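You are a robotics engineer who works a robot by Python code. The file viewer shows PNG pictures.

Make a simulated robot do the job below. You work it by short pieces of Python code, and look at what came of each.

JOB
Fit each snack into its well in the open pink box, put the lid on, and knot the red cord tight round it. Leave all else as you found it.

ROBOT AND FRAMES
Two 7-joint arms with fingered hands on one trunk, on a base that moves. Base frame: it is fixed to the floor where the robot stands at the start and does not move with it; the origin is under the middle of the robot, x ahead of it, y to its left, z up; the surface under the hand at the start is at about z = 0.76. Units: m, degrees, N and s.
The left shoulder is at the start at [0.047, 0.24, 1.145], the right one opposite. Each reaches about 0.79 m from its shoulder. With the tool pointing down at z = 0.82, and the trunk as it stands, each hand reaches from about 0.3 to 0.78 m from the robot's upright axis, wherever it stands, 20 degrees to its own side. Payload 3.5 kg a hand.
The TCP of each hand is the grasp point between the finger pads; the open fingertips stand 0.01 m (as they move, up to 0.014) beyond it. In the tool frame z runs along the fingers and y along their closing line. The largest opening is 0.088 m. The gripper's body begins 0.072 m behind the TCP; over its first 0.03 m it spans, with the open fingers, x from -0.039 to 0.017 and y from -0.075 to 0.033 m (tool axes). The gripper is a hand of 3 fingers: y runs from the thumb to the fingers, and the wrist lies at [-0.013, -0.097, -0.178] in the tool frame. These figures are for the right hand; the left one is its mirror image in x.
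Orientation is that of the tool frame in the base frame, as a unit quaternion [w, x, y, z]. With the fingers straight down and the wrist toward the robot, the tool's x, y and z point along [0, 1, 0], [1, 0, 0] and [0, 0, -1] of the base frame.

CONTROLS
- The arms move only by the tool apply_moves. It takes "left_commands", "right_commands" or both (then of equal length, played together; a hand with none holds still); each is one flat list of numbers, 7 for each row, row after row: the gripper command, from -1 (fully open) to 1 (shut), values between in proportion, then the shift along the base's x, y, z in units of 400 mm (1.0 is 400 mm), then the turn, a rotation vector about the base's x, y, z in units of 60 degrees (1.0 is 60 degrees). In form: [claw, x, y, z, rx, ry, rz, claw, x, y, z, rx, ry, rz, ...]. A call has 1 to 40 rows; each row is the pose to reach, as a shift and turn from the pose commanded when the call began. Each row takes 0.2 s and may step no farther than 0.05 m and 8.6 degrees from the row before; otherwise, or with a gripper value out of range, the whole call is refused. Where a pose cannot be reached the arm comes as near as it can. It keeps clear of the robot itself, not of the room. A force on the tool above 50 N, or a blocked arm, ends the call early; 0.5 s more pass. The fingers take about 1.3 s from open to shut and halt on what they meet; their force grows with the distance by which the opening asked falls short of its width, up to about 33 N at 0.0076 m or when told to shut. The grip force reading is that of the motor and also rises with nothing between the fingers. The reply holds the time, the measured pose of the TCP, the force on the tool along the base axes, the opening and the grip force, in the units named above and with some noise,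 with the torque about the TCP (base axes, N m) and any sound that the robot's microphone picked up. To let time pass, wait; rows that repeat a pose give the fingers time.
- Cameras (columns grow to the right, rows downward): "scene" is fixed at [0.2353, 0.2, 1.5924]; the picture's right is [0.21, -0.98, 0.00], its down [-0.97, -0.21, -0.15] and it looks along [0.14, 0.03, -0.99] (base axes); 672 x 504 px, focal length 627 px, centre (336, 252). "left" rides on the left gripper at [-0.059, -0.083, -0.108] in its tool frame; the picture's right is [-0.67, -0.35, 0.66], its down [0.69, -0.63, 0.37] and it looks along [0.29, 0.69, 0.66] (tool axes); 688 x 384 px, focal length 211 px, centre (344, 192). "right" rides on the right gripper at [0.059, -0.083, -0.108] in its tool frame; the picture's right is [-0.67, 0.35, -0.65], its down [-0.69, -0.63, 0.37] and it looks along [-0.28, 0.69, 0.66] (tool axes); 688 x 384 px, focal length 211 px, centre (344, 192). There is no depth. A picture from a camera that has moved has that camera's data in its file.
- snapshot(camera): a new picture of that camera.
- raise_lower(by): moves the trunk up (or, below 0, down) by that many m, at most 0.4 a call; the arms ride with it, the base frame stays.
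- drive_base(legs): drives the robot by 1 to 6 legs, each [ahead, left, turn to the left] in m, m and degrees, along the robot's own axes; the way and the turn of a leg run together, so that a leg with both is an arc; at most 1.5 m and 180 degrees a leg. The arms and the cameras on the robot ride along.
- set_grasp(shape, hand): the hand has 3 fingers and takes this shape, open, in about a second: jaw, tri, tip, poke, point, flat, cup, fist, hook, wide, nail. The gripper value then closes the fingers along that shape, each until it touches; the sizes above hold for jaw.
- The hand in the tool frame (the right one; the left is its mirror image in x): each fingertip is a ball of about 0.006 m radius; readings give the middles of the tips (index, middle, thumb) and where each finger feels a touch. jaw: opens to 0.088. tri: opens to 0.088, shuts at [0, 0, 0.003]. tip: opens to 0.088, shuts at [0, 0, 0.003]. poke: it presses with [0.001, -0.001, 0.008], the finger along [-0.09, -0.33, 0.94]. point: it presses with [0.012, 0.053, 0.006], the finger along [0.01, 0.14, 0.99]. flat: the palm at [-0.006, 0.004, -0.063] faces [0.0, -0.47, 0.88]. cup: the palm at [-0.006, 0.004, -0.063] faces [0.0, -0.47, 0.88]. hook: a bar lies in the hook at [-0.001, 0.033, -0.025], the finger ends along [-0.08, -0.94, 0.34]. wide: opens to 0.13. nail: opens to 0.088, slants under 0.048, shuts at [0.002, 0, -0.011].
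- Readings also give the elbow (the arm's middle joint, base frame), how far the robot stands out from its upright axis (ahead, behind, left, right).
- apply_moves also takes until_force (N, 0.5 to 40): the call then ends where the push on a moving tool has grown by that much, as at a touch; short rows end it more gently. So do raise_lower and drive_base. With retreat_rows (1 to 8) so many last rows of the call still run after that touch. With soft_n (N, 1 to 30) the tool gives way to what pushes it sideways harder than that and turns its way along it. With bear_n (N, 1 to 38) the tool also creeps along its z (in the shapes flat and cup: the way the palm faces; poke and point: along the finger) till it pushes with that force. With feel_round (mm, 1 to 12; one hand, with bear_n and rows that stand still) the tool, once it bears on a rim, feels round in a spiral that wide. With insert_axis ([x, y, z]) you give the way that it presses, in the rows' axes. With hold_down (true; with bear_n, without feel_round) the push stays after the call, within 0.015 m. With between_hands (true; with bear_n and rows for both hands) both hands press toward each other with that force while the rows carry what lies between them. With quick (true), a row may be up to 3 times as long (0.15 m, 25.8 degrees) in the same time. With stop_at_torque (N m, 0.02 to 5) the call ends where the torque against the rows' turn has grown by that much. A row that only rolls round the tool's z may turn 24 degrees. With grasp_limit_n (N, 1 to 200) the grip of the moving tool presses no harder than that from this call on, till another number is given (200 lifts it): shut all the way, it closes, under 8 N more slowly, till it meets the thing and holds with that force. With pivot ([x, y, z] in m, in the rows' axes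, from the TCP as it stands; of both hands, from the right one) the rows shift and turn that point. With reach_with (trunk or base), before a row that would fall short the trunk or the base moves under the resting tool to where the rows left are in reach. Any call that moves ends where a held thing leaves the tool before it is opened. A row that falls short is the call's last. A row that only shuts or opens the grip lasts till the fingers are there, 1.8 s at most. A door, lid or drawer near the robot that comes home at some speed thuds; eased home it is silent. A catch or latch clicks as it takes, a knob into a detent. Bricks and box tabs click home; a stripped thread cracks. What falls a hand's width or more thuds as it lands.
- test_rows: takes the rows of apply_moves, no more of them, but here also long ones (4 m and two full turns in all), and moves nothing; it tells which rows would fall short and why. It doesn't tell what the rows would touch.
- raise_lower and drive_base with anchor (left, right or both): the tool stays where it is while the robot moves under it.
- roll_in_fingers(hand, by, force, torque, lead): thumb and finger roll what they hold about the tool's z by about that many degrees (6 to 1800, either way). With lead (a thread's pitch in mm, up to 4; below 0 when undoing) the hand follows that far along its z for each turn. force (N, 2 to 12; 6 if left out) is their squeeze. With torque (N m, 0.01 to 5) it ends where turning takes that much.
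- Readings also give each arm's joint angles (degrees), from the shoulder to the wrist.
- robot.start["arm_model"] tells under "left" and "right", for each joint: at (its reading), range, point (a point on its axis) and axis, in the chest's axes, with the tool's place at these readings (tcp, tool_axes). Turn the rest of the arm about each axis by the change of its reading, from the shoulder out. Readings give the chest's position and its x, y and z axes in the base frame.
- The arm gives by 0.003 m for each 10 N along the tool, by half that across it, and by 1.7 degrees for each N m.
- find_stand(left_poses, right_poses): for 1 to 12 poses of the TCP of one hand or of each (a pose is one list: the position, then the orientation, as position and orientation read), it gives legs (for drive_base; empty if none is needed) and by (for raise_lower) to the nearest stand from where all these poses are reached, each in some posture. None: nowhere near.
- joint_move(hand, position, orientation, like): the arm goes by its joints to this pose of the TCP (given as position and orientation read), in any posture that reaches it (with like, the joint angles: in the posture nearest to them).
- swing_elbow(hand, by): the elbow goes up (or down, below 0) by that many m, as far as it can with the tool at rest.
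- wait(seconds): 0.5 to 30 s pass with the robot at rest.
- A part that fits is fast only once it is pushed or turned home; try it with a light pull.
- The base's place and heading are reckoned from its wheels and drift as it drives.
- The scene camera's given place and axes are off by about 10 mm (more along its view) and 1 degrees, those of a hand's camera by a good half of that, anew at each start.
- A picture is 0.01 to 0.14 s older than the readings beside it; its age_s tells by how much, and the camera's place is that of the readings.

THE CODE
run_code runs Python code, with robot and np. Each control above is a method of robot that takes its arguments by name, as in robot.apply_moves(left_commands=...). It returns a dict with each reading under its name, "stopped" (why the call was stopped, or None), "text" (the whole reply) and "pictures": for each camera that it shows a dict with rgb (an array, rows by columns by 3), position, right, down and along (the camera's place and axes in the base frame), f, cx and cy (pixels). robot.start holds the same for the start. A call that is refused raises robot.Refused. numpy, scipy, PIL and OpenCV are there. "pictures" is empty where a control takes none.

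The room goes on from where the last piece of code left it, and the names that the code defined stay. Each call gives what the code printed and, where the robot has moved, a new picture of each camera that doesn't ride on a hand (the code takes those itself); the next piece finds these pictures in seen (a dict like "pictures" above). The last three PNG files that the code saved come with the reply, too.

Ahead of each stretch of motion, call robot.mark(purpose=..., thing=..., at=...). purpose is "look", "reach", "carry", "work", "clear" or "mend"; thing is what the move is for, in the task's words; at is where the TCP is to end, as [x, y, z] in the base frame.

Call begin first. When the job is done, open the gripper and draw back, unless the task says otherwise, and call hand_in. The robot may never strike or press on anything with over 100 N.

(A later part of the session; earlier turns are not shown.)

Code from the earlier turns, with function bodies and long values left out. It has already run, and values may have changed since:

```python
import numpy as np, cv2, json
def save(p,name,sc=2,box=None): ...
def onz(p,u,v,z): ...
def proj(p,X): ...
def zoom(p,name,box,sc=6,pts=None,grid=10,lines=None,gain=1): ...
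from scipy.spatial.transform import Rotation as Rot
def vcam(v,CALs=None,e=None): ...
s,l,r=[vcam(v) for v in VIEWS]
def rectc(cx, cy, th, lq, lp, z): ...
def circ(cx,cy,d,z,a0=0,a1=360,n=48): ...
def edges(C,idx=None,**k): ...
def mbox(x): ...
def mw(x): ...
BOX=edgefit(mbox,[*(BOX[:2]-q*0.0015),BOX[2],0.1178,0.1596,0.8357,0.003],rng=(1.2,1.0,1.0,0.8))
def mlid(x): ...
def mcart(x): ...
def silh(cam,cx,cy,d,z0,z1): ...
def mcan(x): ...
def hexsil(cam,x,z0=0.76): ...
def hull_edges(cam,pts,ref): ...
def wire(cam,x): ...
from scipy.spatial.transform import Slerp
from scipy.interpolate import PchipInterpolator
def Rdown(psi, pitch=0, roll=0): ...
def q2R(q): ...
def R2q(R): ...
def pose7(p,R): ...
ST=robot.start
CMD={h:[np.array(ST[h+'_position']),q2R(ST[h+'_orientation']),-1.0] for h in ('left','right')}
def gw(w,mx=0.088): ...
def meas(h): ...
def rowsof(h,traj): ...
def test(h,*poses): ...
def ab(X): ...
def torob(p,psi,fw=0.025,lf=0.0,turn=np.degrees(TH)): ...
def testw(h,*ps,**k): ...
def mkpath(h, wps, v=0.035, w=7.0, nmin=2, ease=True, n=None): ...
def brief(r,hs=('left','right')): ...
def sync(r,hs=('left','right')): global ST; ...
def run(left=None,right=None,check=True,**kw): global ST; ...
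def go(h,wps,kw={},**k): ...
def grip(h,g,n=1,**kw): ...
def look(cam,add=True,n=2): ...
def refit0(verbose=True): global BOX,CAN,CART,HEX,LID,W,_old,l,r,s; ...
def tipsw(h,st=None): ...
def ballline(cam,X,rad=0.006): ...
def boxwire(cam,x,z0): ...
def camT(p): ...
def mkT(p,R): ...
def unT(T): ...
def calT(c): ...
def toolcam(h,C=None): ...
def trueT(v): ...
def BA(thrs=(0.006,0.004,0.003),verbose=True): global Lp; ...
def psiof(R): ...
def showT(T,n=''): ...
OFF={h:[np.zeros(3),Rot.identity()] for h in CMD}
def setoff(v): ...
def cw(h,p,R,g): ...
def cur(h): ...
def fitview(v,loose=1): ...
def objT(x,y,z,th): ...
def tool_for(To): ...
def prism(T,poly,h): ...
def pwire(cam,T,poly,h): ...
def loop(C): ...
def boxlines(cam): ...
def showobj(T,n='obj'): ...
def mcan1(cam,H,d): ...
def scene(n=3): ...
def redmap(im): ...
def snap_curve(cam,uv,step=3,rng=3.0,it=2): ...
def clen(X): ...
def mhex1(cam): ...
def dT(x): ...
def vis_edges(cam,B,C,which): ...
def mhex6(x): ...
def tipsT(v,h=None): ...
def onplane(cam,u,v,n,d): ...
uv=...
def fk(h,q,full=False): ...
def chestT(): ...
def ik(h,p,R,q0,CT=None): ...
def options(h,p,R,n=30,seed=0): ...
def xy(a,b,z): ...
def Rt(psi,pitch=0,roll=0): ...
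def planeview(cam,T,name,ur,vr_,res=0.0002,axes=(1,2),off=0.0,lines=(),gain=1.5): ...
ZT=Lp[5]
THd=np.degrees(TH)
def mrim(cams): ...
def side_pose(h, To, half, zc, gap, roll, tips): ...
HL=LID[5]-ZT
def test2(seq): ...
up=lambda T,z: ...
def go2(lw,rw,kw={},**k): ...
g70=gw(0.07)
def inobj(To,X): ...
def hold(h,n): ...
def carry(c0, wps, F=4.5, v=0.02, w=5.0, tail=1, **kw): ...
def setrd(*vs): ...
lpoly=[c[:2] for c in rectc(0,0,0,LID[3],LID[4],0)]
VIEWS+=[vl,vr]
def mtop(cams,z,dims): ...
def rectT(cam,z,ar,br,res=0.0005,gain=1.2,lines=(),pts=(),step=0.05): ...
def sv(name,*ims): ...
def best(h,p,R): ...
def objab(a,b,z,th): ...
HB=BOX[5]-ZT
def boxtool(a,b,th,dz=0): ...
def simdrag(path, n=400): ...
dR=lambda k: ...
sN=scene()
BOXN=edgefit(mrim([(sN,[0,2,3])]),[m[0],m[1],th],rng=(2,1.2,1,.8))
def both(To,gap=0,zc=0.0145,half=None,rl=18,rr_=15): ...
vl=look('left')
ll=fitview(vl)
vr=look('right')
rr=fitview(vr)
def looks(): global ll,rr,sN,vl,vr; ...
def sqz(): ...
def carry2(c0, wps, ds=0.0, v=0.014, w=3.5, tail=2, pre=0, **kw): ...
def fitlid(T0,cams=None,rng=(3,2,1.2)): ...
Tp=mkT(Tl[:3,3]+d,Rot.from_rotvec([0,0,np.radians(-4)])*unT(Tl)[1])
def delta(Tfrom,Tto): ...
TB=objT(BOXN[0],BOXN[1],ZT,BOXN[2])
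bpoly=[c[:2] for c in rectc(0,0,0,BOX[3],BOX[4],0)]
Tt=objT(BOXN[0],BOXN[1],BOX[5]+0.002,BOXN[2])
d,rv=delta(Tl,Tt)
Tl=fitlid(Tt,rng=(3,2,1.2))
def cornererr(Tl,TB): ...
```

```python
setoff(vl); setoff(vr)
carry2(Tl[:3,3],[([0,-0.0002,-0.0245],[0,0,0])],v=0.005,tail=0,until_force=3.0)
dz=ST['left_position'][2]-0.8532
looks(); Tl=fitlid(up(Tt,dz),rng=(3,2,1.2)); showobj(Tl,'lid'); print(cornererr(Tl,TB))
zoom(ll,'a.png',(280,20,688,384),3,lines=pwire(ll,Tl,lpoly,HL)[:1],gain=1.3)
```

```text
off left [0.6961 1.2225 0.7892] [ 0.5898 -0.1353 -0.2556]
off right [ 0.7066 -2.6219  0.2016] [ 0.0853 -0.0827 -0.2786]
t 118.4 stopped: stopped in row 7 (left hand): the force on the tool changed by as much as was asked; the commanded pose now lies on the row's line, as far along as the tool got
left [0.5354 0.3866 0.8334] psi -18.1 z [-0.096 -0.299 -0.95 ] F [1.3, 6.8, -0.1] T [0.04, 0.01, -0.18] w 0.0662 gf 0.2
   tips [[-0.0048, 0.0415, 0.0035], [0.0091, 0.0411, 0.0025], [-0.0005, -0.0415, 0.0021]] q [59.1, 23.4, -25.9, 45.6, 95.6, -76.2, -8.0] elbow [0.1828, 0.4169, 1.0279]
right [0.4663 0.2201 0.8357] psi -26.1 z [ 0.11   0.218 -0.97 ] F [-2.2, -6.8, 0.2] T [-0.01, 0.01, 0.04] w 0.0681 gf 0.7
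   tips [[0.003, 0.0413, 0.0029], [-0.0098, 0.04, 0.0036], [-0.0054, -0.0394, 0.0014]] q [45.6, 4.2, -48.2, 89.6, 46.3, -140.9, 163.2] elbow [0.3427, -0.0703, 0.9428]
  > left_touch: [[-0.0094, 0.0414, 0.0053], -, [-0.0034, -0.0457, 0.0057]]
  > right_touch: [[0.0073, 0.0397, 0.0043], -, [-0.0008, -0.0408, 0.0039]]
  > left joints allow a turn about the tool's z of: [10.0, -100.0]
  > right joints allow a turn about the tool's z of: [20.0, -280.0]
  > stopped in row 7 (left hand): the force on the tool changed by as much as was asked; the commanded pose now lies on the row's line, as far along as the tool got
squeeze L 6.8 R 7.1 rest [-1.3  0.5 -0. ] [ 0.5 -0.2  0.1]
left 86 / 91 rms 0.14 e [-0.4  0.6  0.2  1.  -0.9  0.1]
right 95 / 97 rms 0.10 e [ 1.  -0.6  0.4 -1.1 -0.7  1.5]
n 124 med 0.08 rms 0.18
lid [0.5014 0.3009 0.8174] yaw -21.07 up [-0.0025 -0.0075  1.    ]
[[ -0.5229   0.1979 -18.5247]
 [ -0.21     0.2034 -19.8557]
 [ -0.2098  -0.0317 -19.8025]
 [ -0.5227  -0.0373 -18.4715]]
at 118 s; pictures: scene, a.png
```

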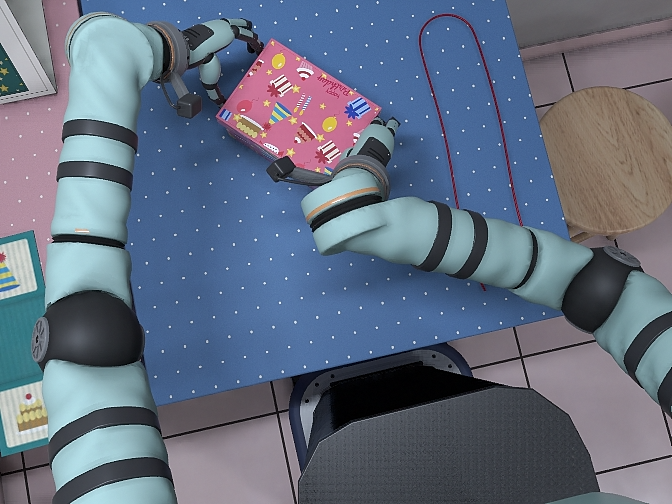

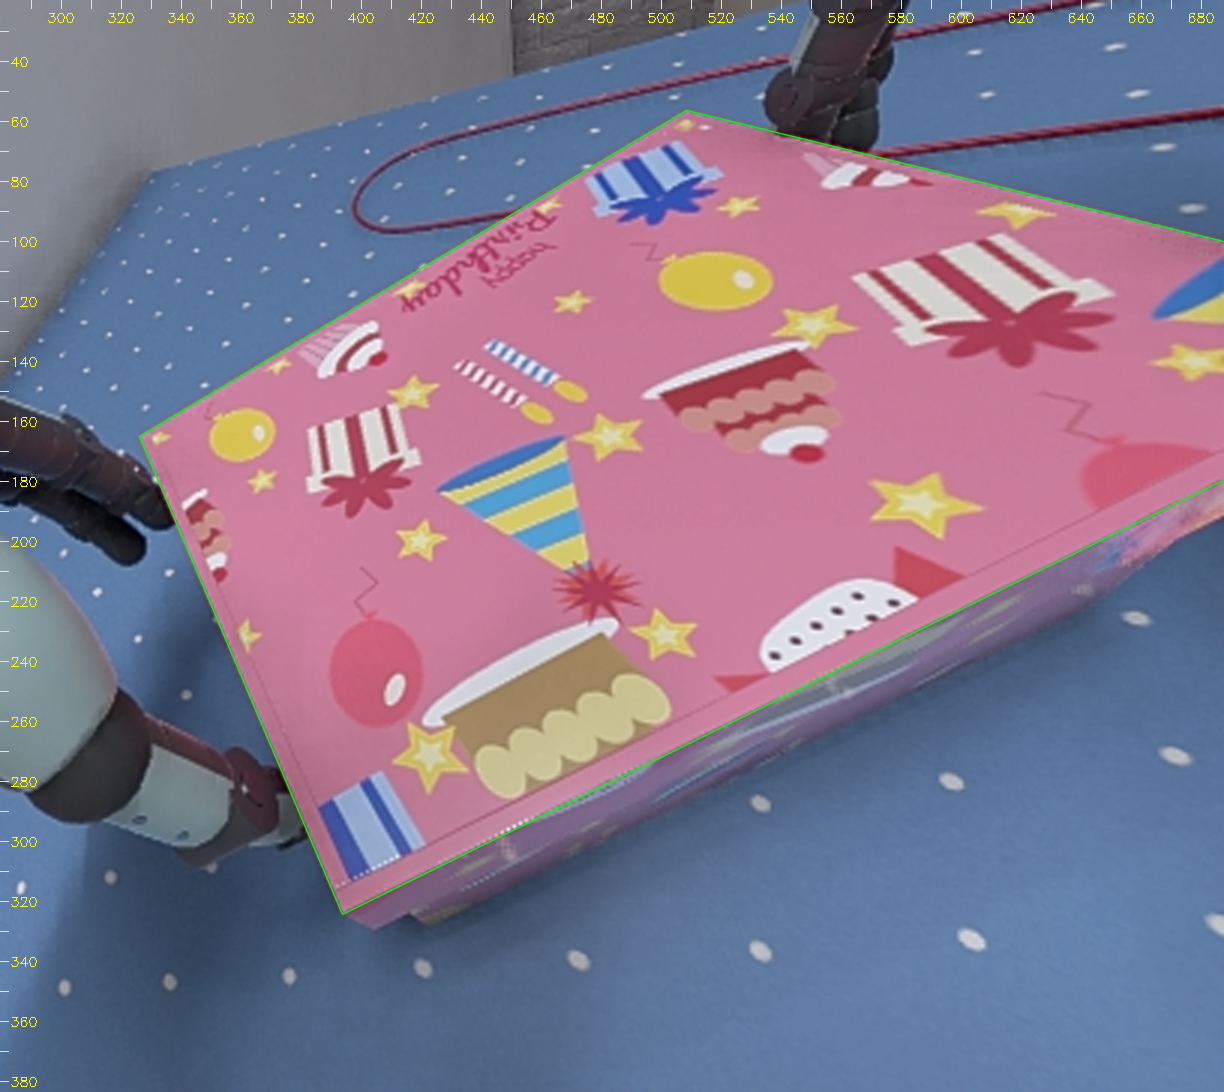

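```python
robot.mark(purpose='work',thing='lid',at=list(np.array(ST['right_position'])-[0,0,0.003]))
carry2(Tl[:3,3],[([0,0,-0.003],[0,0,0])],tail=2)
robot.mark(purpose='clear',thing='lid',at=list(np.array(ST['right_position'])+[0,-0.02,0.04]))
ax=CMD['left'][0]-CMD['right'][0]; ax/=np.linalg.norm(ax)
tl=[(CMD['left'][0]+ax*k+[0,0,z],CMD['left'][1],g70) for k,z in ((0.004,0.001),(0.010,0.002),(0.016,0.008),(0.02,0.022),(0.02,0.035))]
tr_=[(CMD['right'][0]-ax*k+[0,0,z],CMD['right'][1],g70) for k,z in ((0.004,0.001),(0.010,0.002),(0.016,0.008),(0.024,0.022),(0.03,0.035))]
run(left=tl,right=tr_)
looks(); Tl=fitlid(Tl,rng=(3,2,1.2)); showobj(Tl,'lid'); print(cornererr(Tl,TB)); setoff(vl); setoff(vr)
```

```text
t 119.3 stopped: None
left [0.5353 0.3867 0.8301] psi -18.0 z [-0.096 -0.299 -0.95 ] F [1.7, 8.1, 1.0] T [0.03, 0.04, -0.21] w 0.0697 gf 0.1
   tips [[-0.0048, 0.0415, 0.0035], [0.0091, 0.0411, 0.0025], [0.0, -0.0423, 0.0031]] q [59.3, 23.1, -25.9, 44.9, 95.4, -75.9, -8.4] elbow [0.1845, 0.4148, 1.021]
right [0.4644 0.2211 0.8334] psi -26.1 z [ 0.11   0.218 -0.97 ] F [-2.4, -8.3, 2.1] T [-0.03, -0.04, 0.0] w 0.0681 gf 0.6
   tips [[0.003, 0.0413, 0.0029], [-0.0098, 0.04, 0.0036], [-0.0054, -0.0394, 0.0014]] q [45.6, 4.1, -48.4, 89.3, 46.0, -140.6, 163.3] elbow [0.341, -0.0688, 0.9429]
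  > left_mean force: [2.14, 7.81, 0.68]
  > left_touch: [[-0.0088, 0.0415, 0.0057], -, [-0.0044, -0.0456, 0.0058]]
  > right_mean force: [-1.89, -7.95, 1.91]
  > right_touch: [[0.0069, 0.0418, 0.0054], -, [0.0006, -0.0396, 0.004]]
  > left joints allow a turn about the tool's z of: [10.0, -100.0]
  > right joints allow a turn about the tool's z of: [20.0, -280.0]
squeeze L 8.0 R 8.1 rest [-1.   0.4  0.8] [ 1.3 -0.5  1.8]
t 121.4 stopped: None
left [0.5411 0.4042 0.8626] psi -17.9 z [-0.095 -0.306 -0.947] F [0.8, -0.1, -0.5] T [0.03, -0.01, -0.01] w 0.0697 gf 0.0
   tips [[-0.0048, 0.0415, 0.0035], [0.0091, 0.0411, 0.0025], [0.0, -0.0423, 0.0031]] q [63.0, 24.6, -24.5, 42.5, 98.2, -80.1, -7.5] elbow [0.1878, 0.4195, 1.0458]
right [0.4552 0.1945 0.8655] psi -26.1 z [ 0.109  0.22  -0.969] F [-0.4, 0.5, -0.3] T [-0.02, 0.03, -0.02] w 0.0702 gf 0.0
   tips [[0.0057, 0.0399, 0.003], [-0.0104, 0.0417, 0.0036], [-0.0001, -0.0411, 0.0028]] q [36.8, -1.3, -38.6, 99.8, 38.9, -149.8, 155.0] elbow [0.2993, -0.0716, 0.9173]
  > left joints allow a turn about the tool's z of: [10.0, -100.0]
  > right joints allow a turn about the tool's z of: [10.0, -260.0]
left 109 / 110 rms 0.13 e [-1.  -0.7  1.4  1.8  0.9  1.2]
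right 131 / 132 rms 0.10 e [ 0.9 -0.8  0.6 -3.7  0.8 -0.8]
n 137 med 0.08 rms 0.15
lid [0.502  0.2995 0.8167] yaw -21.18 up [-0.001  -0.0005  1.    ]
[[  0.708   -1.003  -19.8077]
 [  0.7022  -1.003  -19.9508]
 [  0.7023  -0.9986 -20.0464]
 [  0.708   -0.9986 -19.9033]]
off left [-1.3016 -1.8348 -1.7857] [-0.4727 -0.0653 -0.0302]
off right [ 2.1464  2.5647 -1.561 ] [ 0.2621  0.0225 -0.0251]
at 121 s; pictures: scene
```

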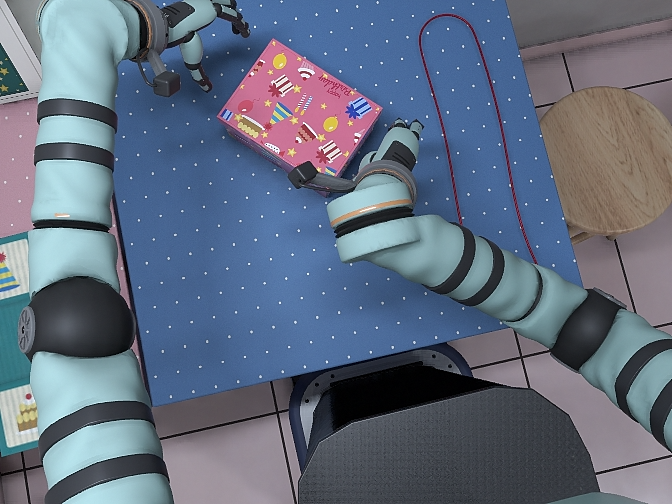

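```python
VIEWS+=[vl,vr]; BOXN=np.array([Tl[0,3],Tl[1,3],np.arctan2(Tl[1,0],Tl[0,0])]); ZL=Tl[2,3]+HL; print('lid top',ZL,ZL-ZT)
sB=dict(s); sB['rgb']=seen['scene']['rgb'] if False else sN['rgb']
def resample(X,n=None,step=0.004):
    d=np.r_[0,np.cumsum(np.linalg.norm(np.diff(X,axis=0),axis=1))]; t=np.linspace(0,d[-1],n or int(d[-1]/step)+1); return PchipInterpolator(d,X)(t),t
def along(X,sv_):
    d=np.r_[0,np.cumsum(np.linalg.norm(np.diff(X,axis=0),axis=1))]; f=lambda q:np.array([np.interp(q,d,X[:,k]) for k in range(X.shape[1])])
    t=f(sv_+0.008)-f(sv_-0.008); return f(sv_),np.degrees(np.arctan2(t[1],t[0]))-THd
uvA=snap_curve(sN,[(485,290),(478,274),(470,256),(463,236)]); XA=np.array([onz(sN,u,v,ZT+.002) for u,v in uvA])
XB=np.array([onz(sN,u,v,ZT+.002) for u,v in uv[::-1][:20]])
pA,hA=along(XA,0.028); pB,hB=along(XB,0.028); print(ab(pA),hA,ab(pB),hB)
zp=ZT+0.0095
print('L',best('left',[*pA[:2],zp],Rt(hA-90)),'R',best('right',[*pB[:2],zp],Rt(90)))
GA=np.array([(0.485,-0.085),(0.485,-0.025),(0.47,0.02),(0.445,0.062),(0.43,0.12),(0.42,0.175),(0.385,0.215),(0.33,0.222),(0.28,0.222)])
GB=np.array([(0.485,-0.085),(0.485,-0.155),(0.468,-0.20),(0.425,-0.218),(0.378,-0.195),(0.352,-0.145),(0.348,-0.08),(0.355,-0.02)])
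def layhand(G,k,Lh=0.3895,c=0.022):
    X,t=resample(G,400); g=np.array([np.interp(k,t,X[:,i]) for i in range(2)]); g2=np.array([np.interp(min(k+0.04,t[-1]),t,X[:,i]) for i in range(2)]); tg=(g2-g)/np.linalg.norm(g2-g)
    l_=max(Lh-k,0); return np.r_[g+tg*c*np.arcsinh(l_/c),np.hypot(l_,c)-c]
for k in (0.07,0.12,0.17,0.22,0.27,0.32,0.36,0.3895):
    a=layhand(GA,k); b=layhand(GB,k); pr_=np.interp(k,[0.07,0.2,0.39],[70,70,45])
    print(k,a.round(3),best('left',xy(a[0],a[1],zp+a[2]),Rt(-70)),'|',b.round(3),best('right',xy(b[0],b[1],zp+b[2]),Rt(pr_)))
print('top',best('left',xy(0.485,0.065,zp+0.345),Rt(-60)),best('right',xy(0.485,-0.235,zp+0.345),Rt(60)))
```

```text
lid top 0.8395337198492967 0.07887679141737702
Traceback (most recent call last):
  File "code70", line 10, in <module>
    XB=np.array([onz(sN,u,v,ZT+.002) for u,v in uv[::-1][:20]])
                                         ^^^
TypeError: cannot unpack non-iterable int object
at 121 s; pictures: none, as the robot has not moved
```

```python
sC=dict(vcam(VIEWS[0])); sC['rgb']=sN['rgb']
XB=np.array([onz(sC,u,v,ZT+.002) for u,v in [(543,277),(537,263.5),(531,250),(525,235),(519,218)]])
zoom(sN,'a.png',(440,200,580,310),8,lines=[proj(sN,XA),proj(sN,XB)])
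pA,hA=along(XA,0.028); pB,hB=along(XB,0.028); print(ab(pA),hA,ab(pB),hB)
zp=ZT+0.0095
print('L',best('left',[*pA[:2],zp],Rt(hA-90)),'R',best('right',[*pB[:2],zp],Rt(90)))
GA=np.array([(0.485,-0.085),(0.485,-0.025),(0.47,0.02),(0.445,0.062),(0.43,0.12),(0.42,0.175),(0.385,0.215),(0.33,0.222),(0.26,0.222)])
GB=np.array([(0.485,-0.085),(0.485,-0.155),(0.468,-0.20),(0.425,-0.218),(0.378,-0.195),(0.352,-0.145),(0.348,-0.08),(0.355,0.0)])
def layhand(G,k,Lh=0.3895,c=0.022):
    X,t=resample(G,400); g=np.array([np.interp(k,t,X[:,i]) for i in range(2)]); g2=np.array([np.interp(min(k+0.04,t[-1]),t,X[:,i]) for i in range(2)]); tg=(g2-g)/np.linalg.norm(g2-g)
    l_=max(Lh-k,0); return np.r_[g+tg*c*np.arcsinh(l_/c),np.hypot(l_,c)-c]
for k in (0.07,0.12,0.17,0.22,0.27,0.32,0.36,0.3895):
    a=layhand(GA,k); b=layhand(GB,k); pr_=np.interp(k,[0.07,0.2,0.39],[70,70,45])
    print(k,a.round(3),best('left',xy(a[0],a[1],zp+a[2]),Rt(-70)),'|',b.round(3),best('right',xy(b[0],b[1],zp+b[2]),Rt(pr_)))
print('top',best('left',xy(0.485,0.065,zp+0.345),Rt(-60)),best('right',xy(0.485,-0.235,zp+0.345),Rt(60)))
```

```text
[ 0.3391 -0.1274] -10.820098559137152 [ 0.342  -0.2079] 9.48522072993402
L m39 [ 72  16 -92  91  83 -41  -2] el1.05 R m28 [  9  54 -27 116  99 -77 -35] el0.98
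0.07 [0.456 0.054 0.298] m30 [  64   39  -28  114  113 -109   38] el1.08 | [ 0.462 -0.226  0.298] m30 [  46   65  -12  114  131 -104   14] el1.10
0.12 [0.428 0.092 0.248] m21 [  52   45  -27  123  110 -104   33] el1.05 | [ 0.403 -0.23   0.248] m16 [  28   64   -1  128  126 -102   15] el1.06
0.17 [0.425 0.139 0.199] m20 [  39   48  -22  124  107 -100   20] el1.02 | [ 0.361 -0.188  0.199] m5 [ 25  70 -15 139 109 -82  14] el1.08
0.22 [0.42  0.183 0.149] m21 [ 31  58 -24 123 103 -85   4] el1.03 | [ 0.345 -0.142  0.149] m2 [ 21  53 -22 142  92 -93  25] el0.99
0.27 [0.391 0.217 0.1  ] m21 [ 18  61 -22 123 100 -76  -7] el1.02 | [ 0.348 -0.096  0.1  ] m6 [ 21  42 -34 138  73 -93  32] el0.95
0.32 [0.349 0.221 0.051] m18 [  7  59 -22 126  91 -71 -13] el1.00 | [ 0.349 -0.058  0.051] m13 [ 19  34 -43 131  55 -89  36] el0.92
0.36 [0.327 0.222 0.015] m19 [  2  58 -25 125  86 -65 -18] el1.00 | [ 0.351 -0.034  0.015] m19 [ 20  31 -50 125  43 -83  43] el0.91
0.3895 [0.321 0.222 0.   ] m21 [  0  56 -25 123  84 -64 -21] el0.99 | [ 0.351 -0.029  0.   ] m21 [ 23  32 -56 123  38 -81  51] el0.91
top m35 [  72   41  -28  109  115 -112   47] el1.12 m32 [  53   62   -7  110  132 -115   29] el1.11
at 121 s; pictures: a.png
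```

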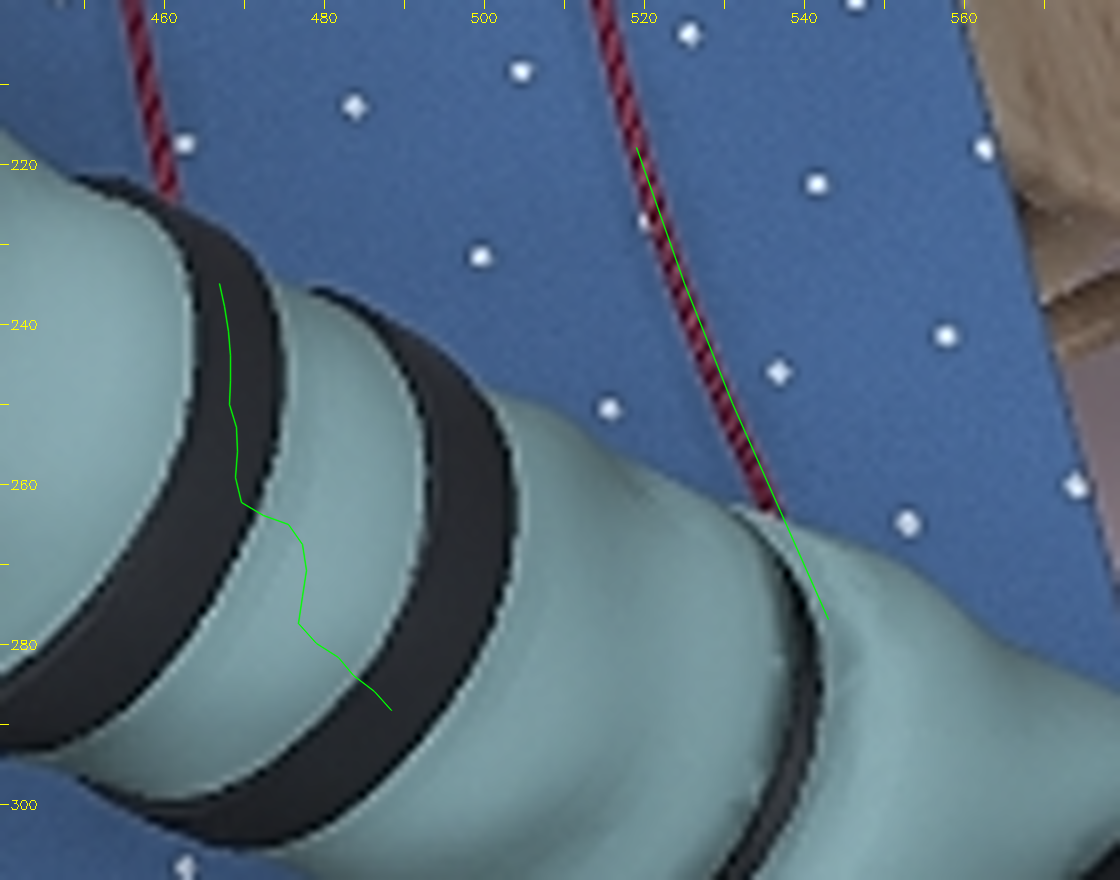

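```python
import inspect
looks()
save(sN['rgb'],'scene.png') if False else None
```

```text
left 109 / 110 rms 0.13 e [-1.  -0.7  1.4  1.8  0.9  1.2]
right 132 / 133 rms 0.10 e [ 0.9 -0.8  0.6 -3.8  0.8 -0.8]
at 121 s; pictures: none, as the robot has not moved
```

```python
save(sN,'scene.png',sc=2)
sv('top.png',rectT(sN,ZT+0.002,(0.26,0.80),(-0.28,0.36),res=0.0007))
print(OFF); print(GA,GB)
```

```text
{'left': [array([-0.0013, -0.0018, -0.0018]), Rotation.from_matrix(array([[ 1.    ,  0.0005, -0.0011],
                            [-0.0005,  1.    ,  0.0082],
                            [ 0.0011, -0.0082,  1.    ]]))], 'right': [array([ 0.0021,  0.0026, -0.0016]), Rotation.from_matrix(array([[ 1.    ,  0.0004,  0.0004],
                            [-0.0004,  1.    , -0.0046],
                            [-0.0004,  0.0046,  1.    ]]))]}
[[ 0.485 -0.085]
 [ 0.485 -0.025]
 [ 0.47   0.02 ]
 [ 0.445  0.062]
 [ 0.43   0.12 ]
 [ 0.42   0.175]
 [ 0.385  0.215]
 [ 0.33   0.222]
 [ 0.26   0.222]] [[ 0.485 -0.085]
 [ 0.485 -0.155]
 [ 0.468 -0.2  ]
 [ 0.425 -0.218]
 [ 0.378 -0.195]
 [ 0.352 -0.145]
 [ 0.348 -0.08 ]
 [ 0.355  0.   ]]
at 121 s; pictures: scene.png, top.png
```

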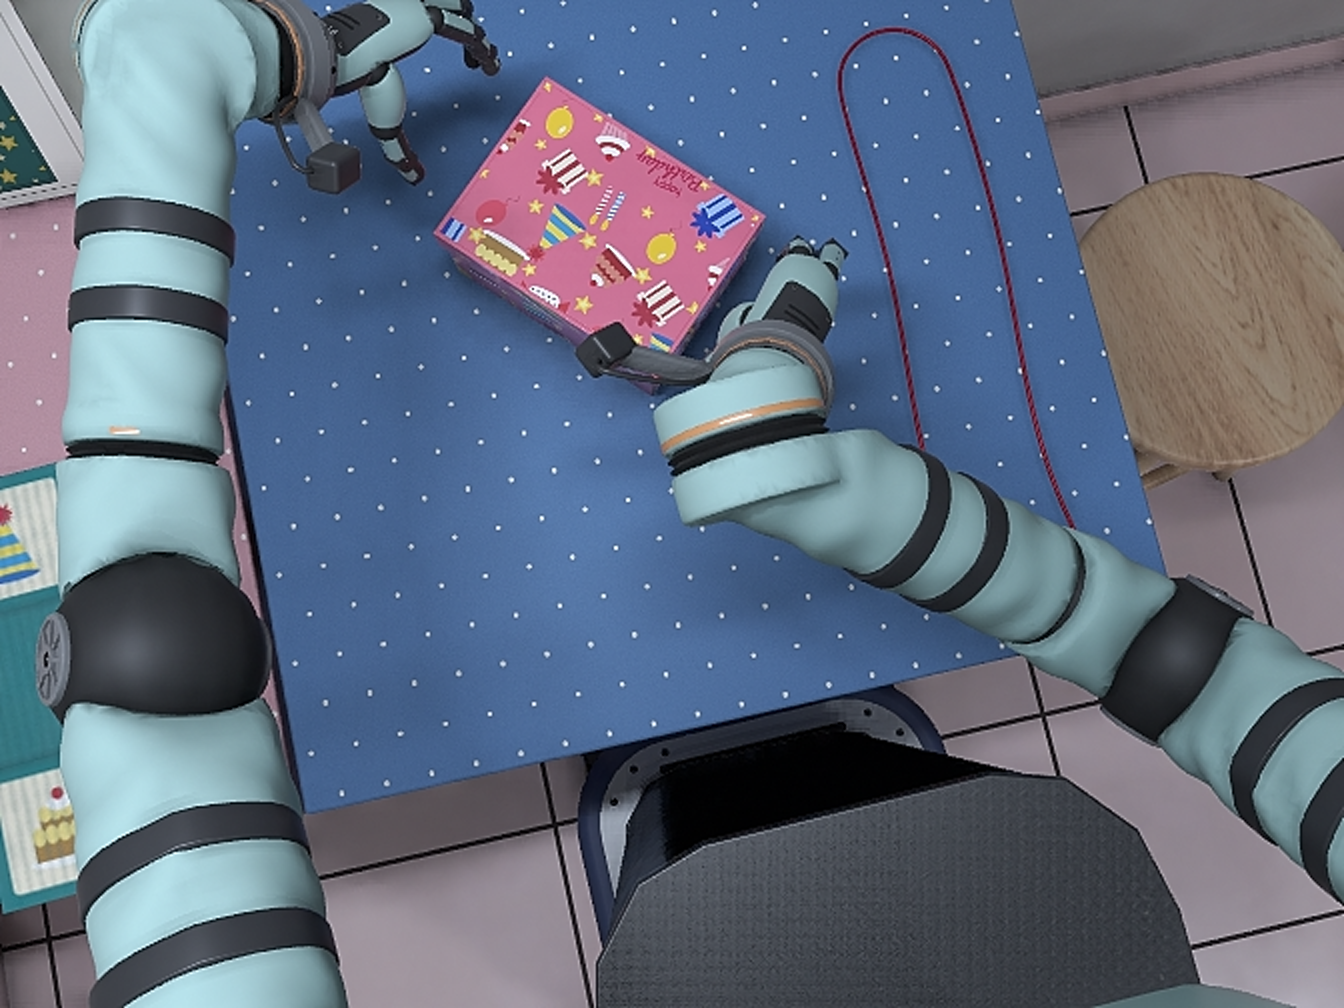

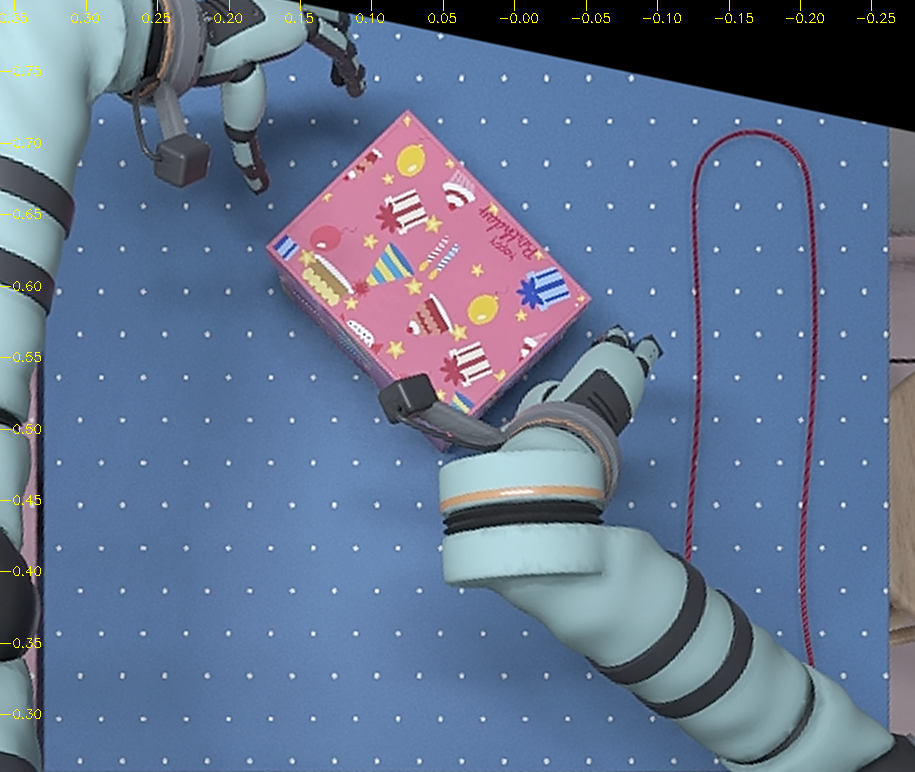

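```python
uA=snap_curve(s,[(455,200),(462,228),(470,255),(478,275),(485,290)])
uB=snap_curve(s,[(512,180),(520,215),(529,245),(536,263),(543,277)])
zoom(s,'ends.png',(430,170,580,310),sc=6,lines=[uA,uB])
XA=onz(s,uA[::-1],ZT+0.002) if np.ndim(onz(s,uA[0],ZT))==1 else None
XB=onz(s,uB[::-1],ZT+0.002)
pA,hA=along(XA,0.028); pB,hB=along(XB,0.028)
print(ab(XA[0]),ab(pA),hA,ab(XB[0]),ab(pB),hB)
for ps in (-90,-80,-70): print('L',ps,best('left',xy(*ab(pA),ZT+0.01),Rt(ps)))
for ps in (100,90,80): print('R',ps,best('right',xy(*ab(pB),ZT+0.01),Rt(ps)))
print(ST['left_joint angles'],ST['right_joint angles'])
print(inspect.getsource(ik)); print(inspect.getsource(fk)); print(robot.start['arm_model']['right'])
```

```text
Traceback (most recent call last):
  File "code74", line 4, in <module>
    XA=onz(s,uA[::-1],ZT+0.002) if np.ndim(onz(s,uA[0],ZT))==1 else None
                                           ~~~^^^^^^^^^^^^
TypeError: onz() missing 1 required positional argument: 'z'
at 121 s; pictures: ends.png
```

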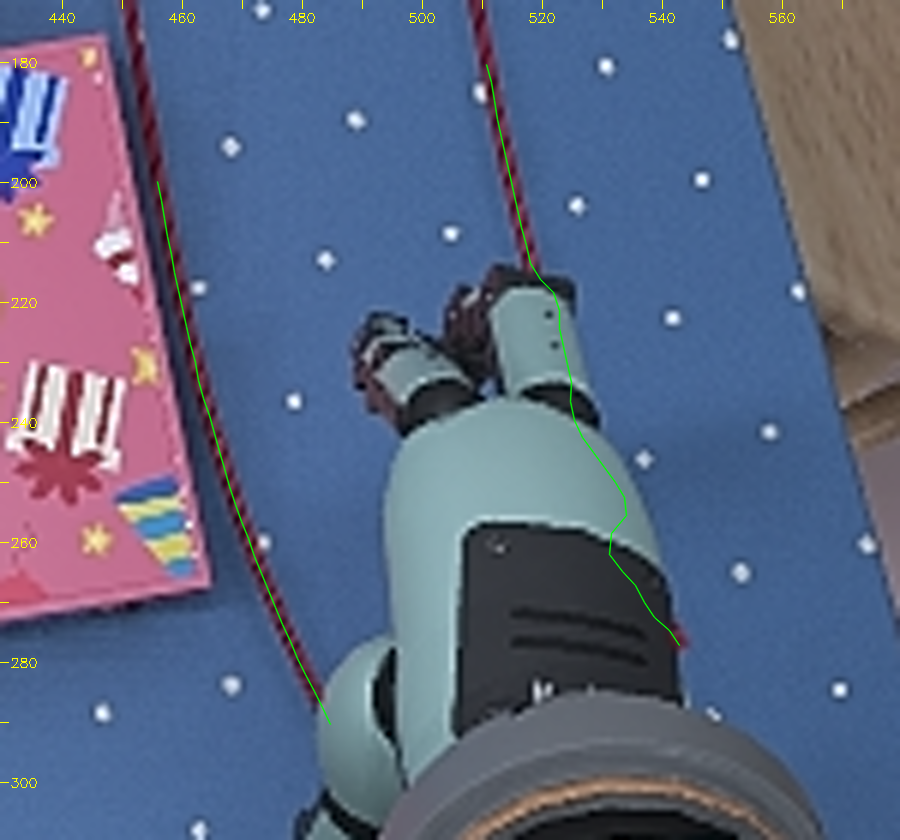

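```python
pA=xy(0.341,-0.126,ZT+0.002); pB=xy(0.342,-0.208,ZT+0.002)
for ps in (-90,-80,-70): print('L',ps,best('left',xy(*ab(pA),ZT+0.01),Rt(ps)))
for ps in (100,90,80): print('R',ps,best('right',xy(*ab(pB),ZT+0.01),Rt(ps)))
print(ST['left_joint angles'],ST['right_joint angles'])
print(robot.start['arm_model']['right'])
for h in ('left','right'): p,R=cur(h); print(h,ab(p),p[2],R.as_matrix().round(2))
```

```text
L -90 m40 [ 61  17 -81  95  69 -53  14] el1.00
L -80 m40 [ 68  17 -90  98  56 -49  39] el1.03
L -70 m40 [ 67  17 -91 100  48 -55  58] el1.03
R 100 m31 [ 12  52 -28 113 105 -85 -42] el0.97
R 90 m28 [  9  54 -27 116  99 -77 -35] el0.98
R 80 m25 [  6  54 -26 119  91 -71 -27] el0.98
[63.0, 24.6, -24.5, 42.5, 98.2, -80.1, -7.5] [36.8, -1.3, -38.6, 99.8, 38.9, -149.8, 155.0]
{'at': [126.68, 18.76, -105.42, 125.75, -140.15, 87.5, -65.19], 'range': [[-66.0, 170.0], [-23.0, 147.0], [-147.0, 147.0], [2.0, 144.0], [-164.0, 164.0], [-164.0, 164.0], [-172.0, 172.0]], 'point': [[0.0375, -0.1752, 0.0006], [0.0534, -0.2333, 0.0309], [0.1257, -0.2198, 0.0834], [0.2997, -0.1634, 0.1921], [0.2921, -0.0892, 0.1318], [0.2298, 0.03, -0.0085], [0.2687, 0.0302, -0.0473]], 'axis': [[-0.0004, -0.9559, 0.2937], [0.5991, -0.2354, -0.7653], [0.8004, 0.1494, 0.5806], [-0.5716, 0.4822, 0.6639], [-0.3209, 0.6133, -0.7217], [-0.1996, -0.3609, -0.911], [0.7089, 0.0023, -0.7053]], 'slides': [False, False, False, False, False, False, False], 'tcp': [0.3508, 0.0432, -0.1708], 'tool_axes': [[-0.0004, 1.0, 0.0028], [0.9899, 0.0, 0.1417], [0.1417, 0.0028, -0.9899]]}
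left [0.6605 0.1408] 0.8633591528818514 [[ 0.3   0.95 -0.09]
 [ 0.9  -0.31 -0.31]
 [-0.32  0.01 -0.95]]
right [ 0.4966 -0.0132] 0.8665216968786082 [[ 0.43  0.9   0.11]
 [ 0.87 -0.44  0.22]
 [ 0.25  0.   -0.97]]
at 121 s; pictures: none, as the robot has not moved
```

```python
g30=gw(0.03)
def slerp2(R0,R1,t): return Slerp([0,1],Rot.concatenate([R0,R1]))(t)
R0r=cur('right')[1]; R0l=cur('left')[1]
rw=[cw('right',xy(0.45,-0.07,0.895),slerp2(R0r,Rt(90),0.3),g70),cw('right',xy(0.37,-0.18,0.875),slerp2(R0r,Rt(90),0.75),g30),cw('right',xy(0.342,-0.208,ZT+0.045),Rt(90),g30)]
lw=[cw('left',xy(0.645,0.135,0.895),slerp2(R0l,Rt(-80),0.15),g70),cw('left',xy(0.50,0.07,0.905),slerp2(R0l,Rt(-80),0.6),g30),cw('left',xy(0.355,-0.04,ZT+0.10),Rt(-80),g30)]
robot.mark(purpose='reach',thing='red cord',at=list(xy(0.342,-0.208,ZT+0.01)))
go2(lw,rw,w=8.0)
looks(); setoff(vl); setoff(vr)
save(rr,'r.png'); save(ll,'l.png'); save(sN,'scene.png')
```

```text
t 126.5 stopped: None
left [0.3386 0.1135 0.8619] psi -55.0 z [-0.011  0.001 -1.   ] F [0.5, 0.2, -1.3] T [-0.02, 0.0, -0.02] w 0.0304 gf 0.0
   tips [[-0.0051, 0.0207, 0.0032], [0.0093, 0.0201, 0.003], [-0.0003, -0.0216, 0.0024]] q [40.7, 23.0, -50.4, 118.3, 75.3, -92.3, 24.0] elbow [0.108, 0.3947, 0.9446]
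right [ 0.3957 -0.0467  0.8054] psi 114.7 z [-0.001 -0.006 -1.   ] F [-0.7, 0.7, 0.1] T [0.02, 0.0, 0.0] w 0.0288 gf 0.1
   tips [[0.0047, 0.0213, 0.004], [-0.0101, 0.0216, 0.0025], [-0.0001, -0.0228, 0.0031]] q [33.2, 76.1, -58.4, 123.1, 102.6, -48.3, -36.2] elbow [0.3847, -0.3861, 1.0996]
  > left joints allow a turn about the tool's z of: [260.0, -80.0]
  > right joints allow a turn about the tool's z of: [160.0, -230.0]
left 88 / 94 rms 0.15 e [-0.8  0.8  0.7  2.   0.9  1.5]
right 77 / 78 rms 0.13 e [-2.2 -0.9 -1.5 -0.2 -1.4  1. ]
off left [-1.6445 -1.2738 -0.2533] [-0.3982  0.5463  0.0968]
off right [-0.6334  2.9204 -1.1047] [-0.0708  0.0822 -0.0175]
at 127 s; pictures: scene, r.png, l.png, scene.png
```

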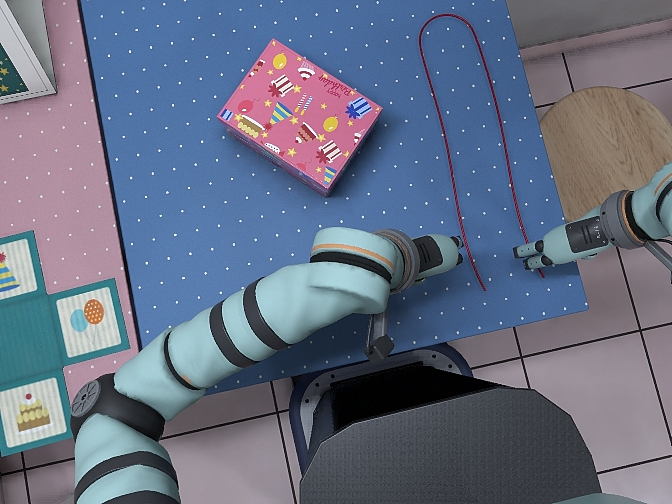

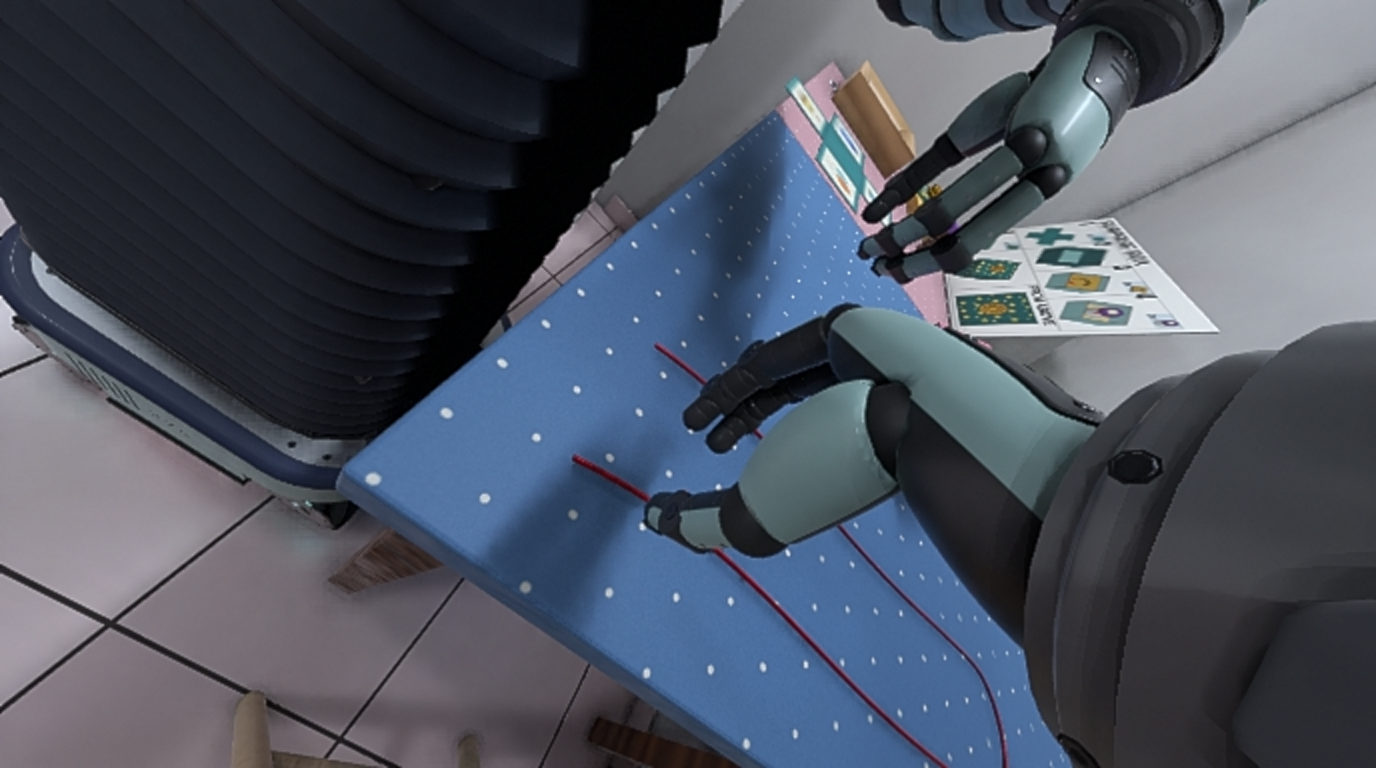

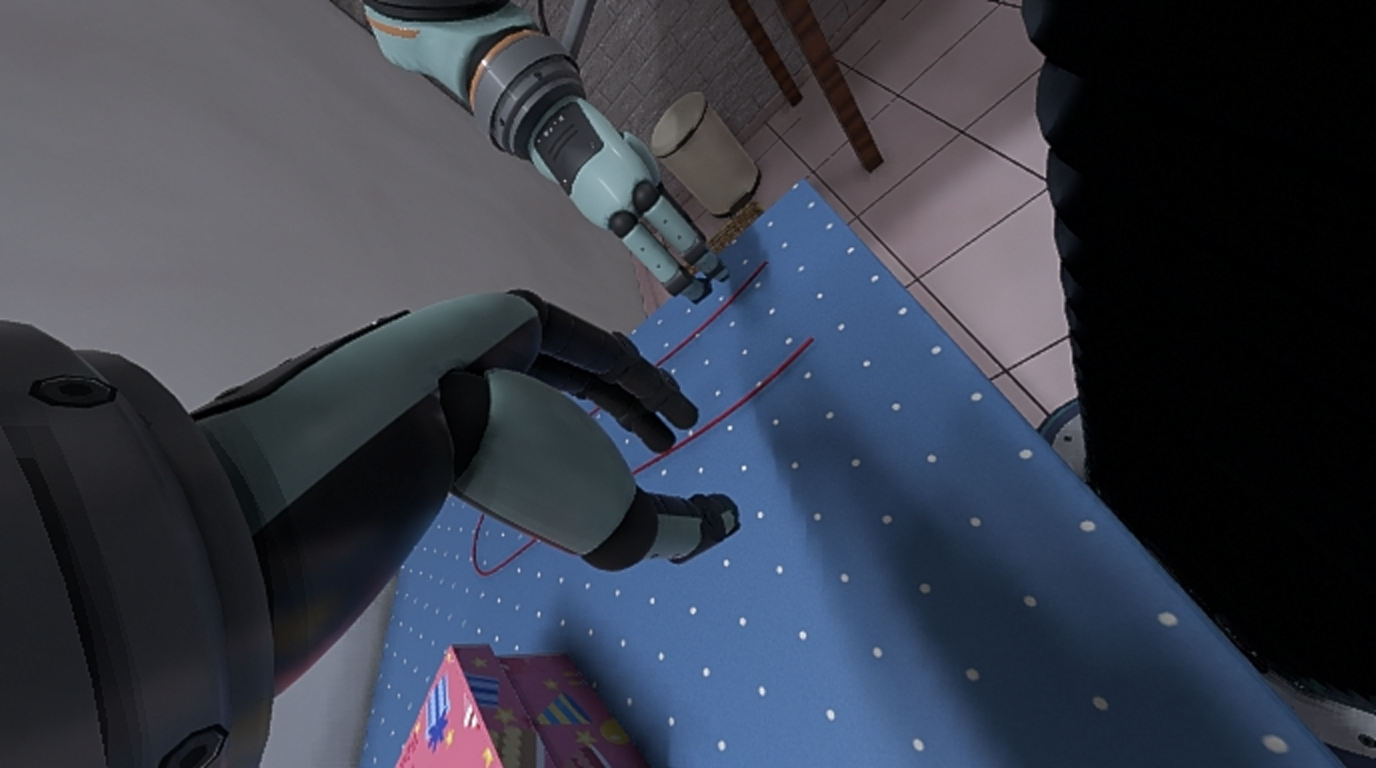

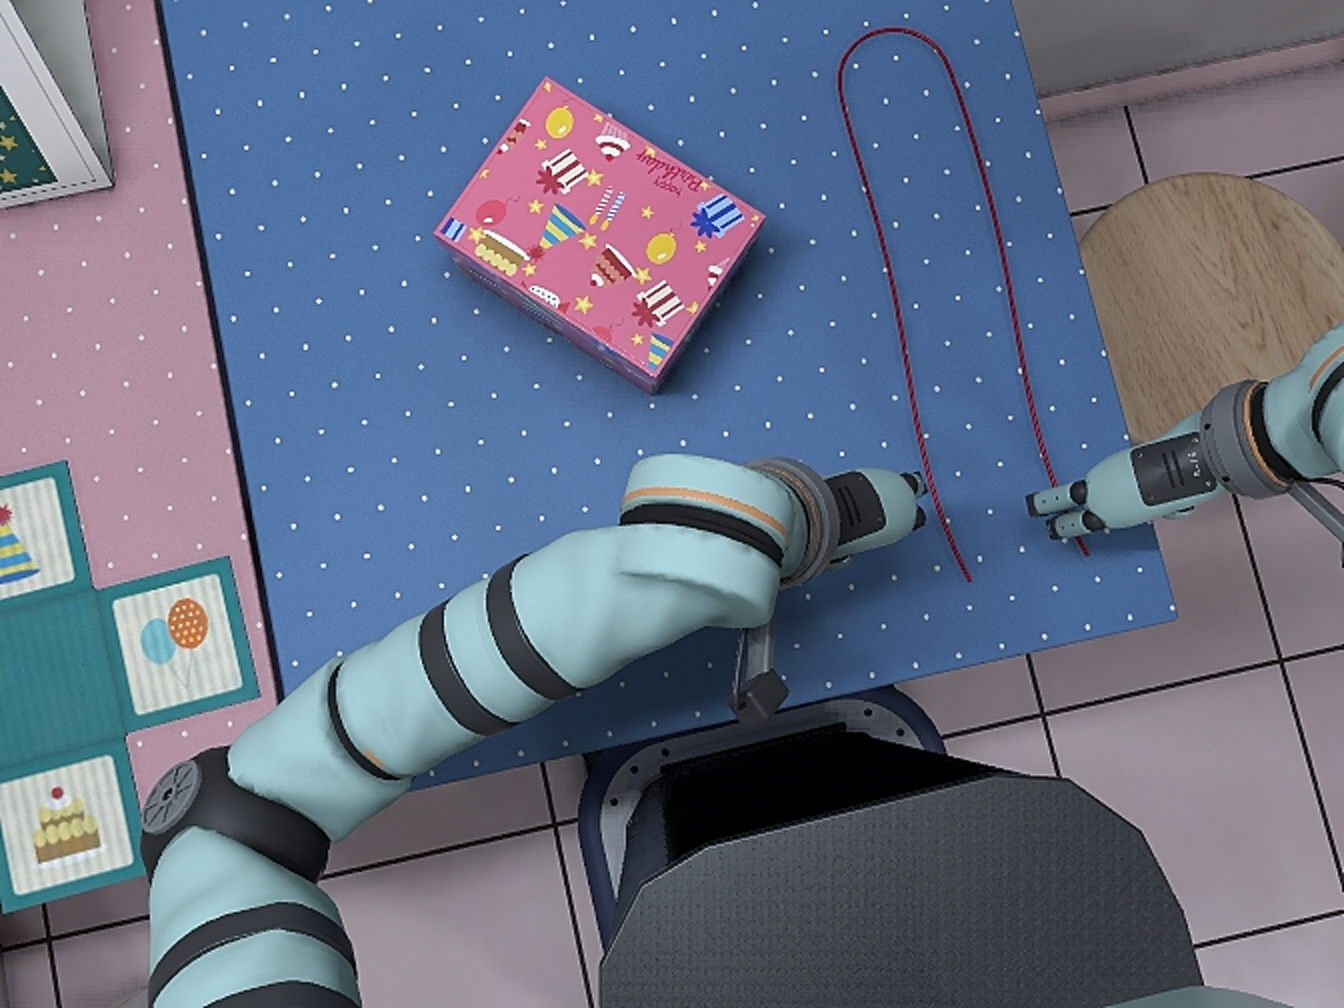

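```python
def onzs(cam,uv,z): return np.array([onz(cam,u,v,z) for u,v in uv])
uB=snap_curve(rr,[(287,229.5),(305,239),(321,248)]); XB=onzs(rr,uB,ZT+0.002); print('B rr',ab(XB)[[0,len(XB)//2,-1]])
uB2=snap_curve(rr,[(361,278),(390,304),(420,333)]); print(ab(onzs(rr,uB2,ZT+0.002))[::5])
uA=snap_curve(ll,[(406,169.5),(390,185),(370,201),(352,213)]); XA=onzs(ll,uA,ZT+0.002); print('A ll',ab(XA)[::4])
uA=snap_curve(sN,[(485,290),(478,275),(470,255),(462,228),(455,200)]); XAs=onzs(sN,uA,ZT+0.002); print('A s',ab(XAs)[::3])
pA,hA=along(XAs,0.028); pB,hB=along(XB,0.028); print(ab(pA),hA,ab(pB),hB,ab(along(XA,0.028)[0]))
print(ab(tipsT(vr)),np.array(tipsT(vr))[:,2]-ZT)
```

```text
B rr [[ 0.3145 -0.2131]
 [ 0.3313 -0.2092]
 [ 0.3496 -0.2057]]
[[ 0.4026 -0.2018]
 [ 0.4203 -0.2021]
 [ 0.4386 -0.2028]
 [ 0.4572 -0.2042]
 [ 0.4764 -0.2057]
 [ 0.4965 -0.2072]]
A ll [[ 0.3143 -0.1308]
 [ 0.328  -0.1275]
 [ 0.3424 -0.1249]
 [ 0.3574 -0.1229]
 [ 0.3731 -0.1217]
 [ 0.3898 -0.121 ]]
A s [[ 0.314  -0.131 ]
 [ 0.3259 -0.1282]
 [ 0.338  -0.1258]
 [ 0.3502 -0.1241]
 [ 0.3625 -0.1225]
 [ 0.375  -0.1218]
 [ 0.3875 -0.1213]
 [ 0.4001 -0.1214]
 [ 0.4127 -0.1215]
 [ 0.4254 -0.122 ]
 [ 0.4381 -0.1227]]
[ 0.3414 -0.1254] 8.513325150121418 [ 0.3419 -0.207 ] 10.302123169633298 [ 0.3417 -0.125 ]
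[[ 0.3349 -0.1852]
 [ 0.3497 -0.1849]
 [ 0.3397 -0.2293]] [0.0414 0.0428 0.0425]
at 127 s; pictures: none, as the robot has not moved
```

```python
g20=gw(0.02)
robot.mark(purpose='reach',thing='red cord',at=list(xy(0.342,-0.207,ZT+0.009)))
go('right',[cw('right',xy(0.342,-0.207,ZT+0.015),Rt(97),g20)],v=0.015)
go('right',[cw('right',xy(0.342,-0.207,ZT+0.004),Rt(97),g20)],v=0.003,ease=False,kw=dict(until_force=2.5))
print(cur('right')[0][2]-ZT)
vr=look('right',add=False); rr=fitview(vr); print(ab(tipsT(vr)),np.array(tipsT(vr))[:,2]-ZT)
zoom(rr,'r.png',(270,150,430,300),sc=6,gain=1.3)
```

```text
t 128.0 stopped: None
right [ 0.3971 -0.0455  0.7758] psi 121.9 z [-0.006 -0.002 -1.   ] F [0.2, -0.2, -0.3] T [0.01, -0.03, -0.01] w 0.0203 gf 0.0
   tips [[0.0052, 0.0157, 0.0021], [-0.0098, 0.0162, 0.0038], [-0.0003, -0.0156, 0.0019]] q [32.9, 71.2, -59.8, 116.4, 107.6, -52.3, -47.8] elbow [0.3895, -0.3744, 1.0738]
  > right joints allow a turn about the tool's z of: [160.0, -140.0]
t 129.2 stopped: stopped in row 4 (right hand): the force on the tool changed by as much as was asked; the commanded pose now lies on the row's line, as far along as the tool got
right [ 0.3956 -0.0466  0.7696] psi 121.8 z [-0.006 -0.002 -1.   ] F [0.1, 0.1, 0.6] T [0.0, 0.0, 0.08] w 0.0203 gf 0.1
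   tips [[0.0052, 0.0157, 0.0021], [-0.0098, 0.0162, 0.0038], [-0.0001, -0.0171, 0.0012]] q [32.5, 70.5, -60.1, 115.5, 107.0, -52.1, -48.2] elbow [0.3901, -0.3731, 1.0721]
  > right_touch: [-, -, [0.0029, -0.0201, 0.0102]]
  > right joints allow a turn about the tool's z of: [160.0, -140.0]
  > stopped in row 4 (right hand): the force on the tool changed by as much as was asked; the commanded pose now lies on the row's line, as far along as the tool got
0.007838384473788595
right 51 / 53 rms 0.13 e [-0.6 -0.8 -0.7 -0.7  0.3  0.4]
[[ 0.3338 -0.192 ]
 [ 0.3486 -0.1896]
 [ 0.3432 -0.2238]] [0.0076 0.0058 0.0084]
at 129 s; pictures: scene, r.png
```

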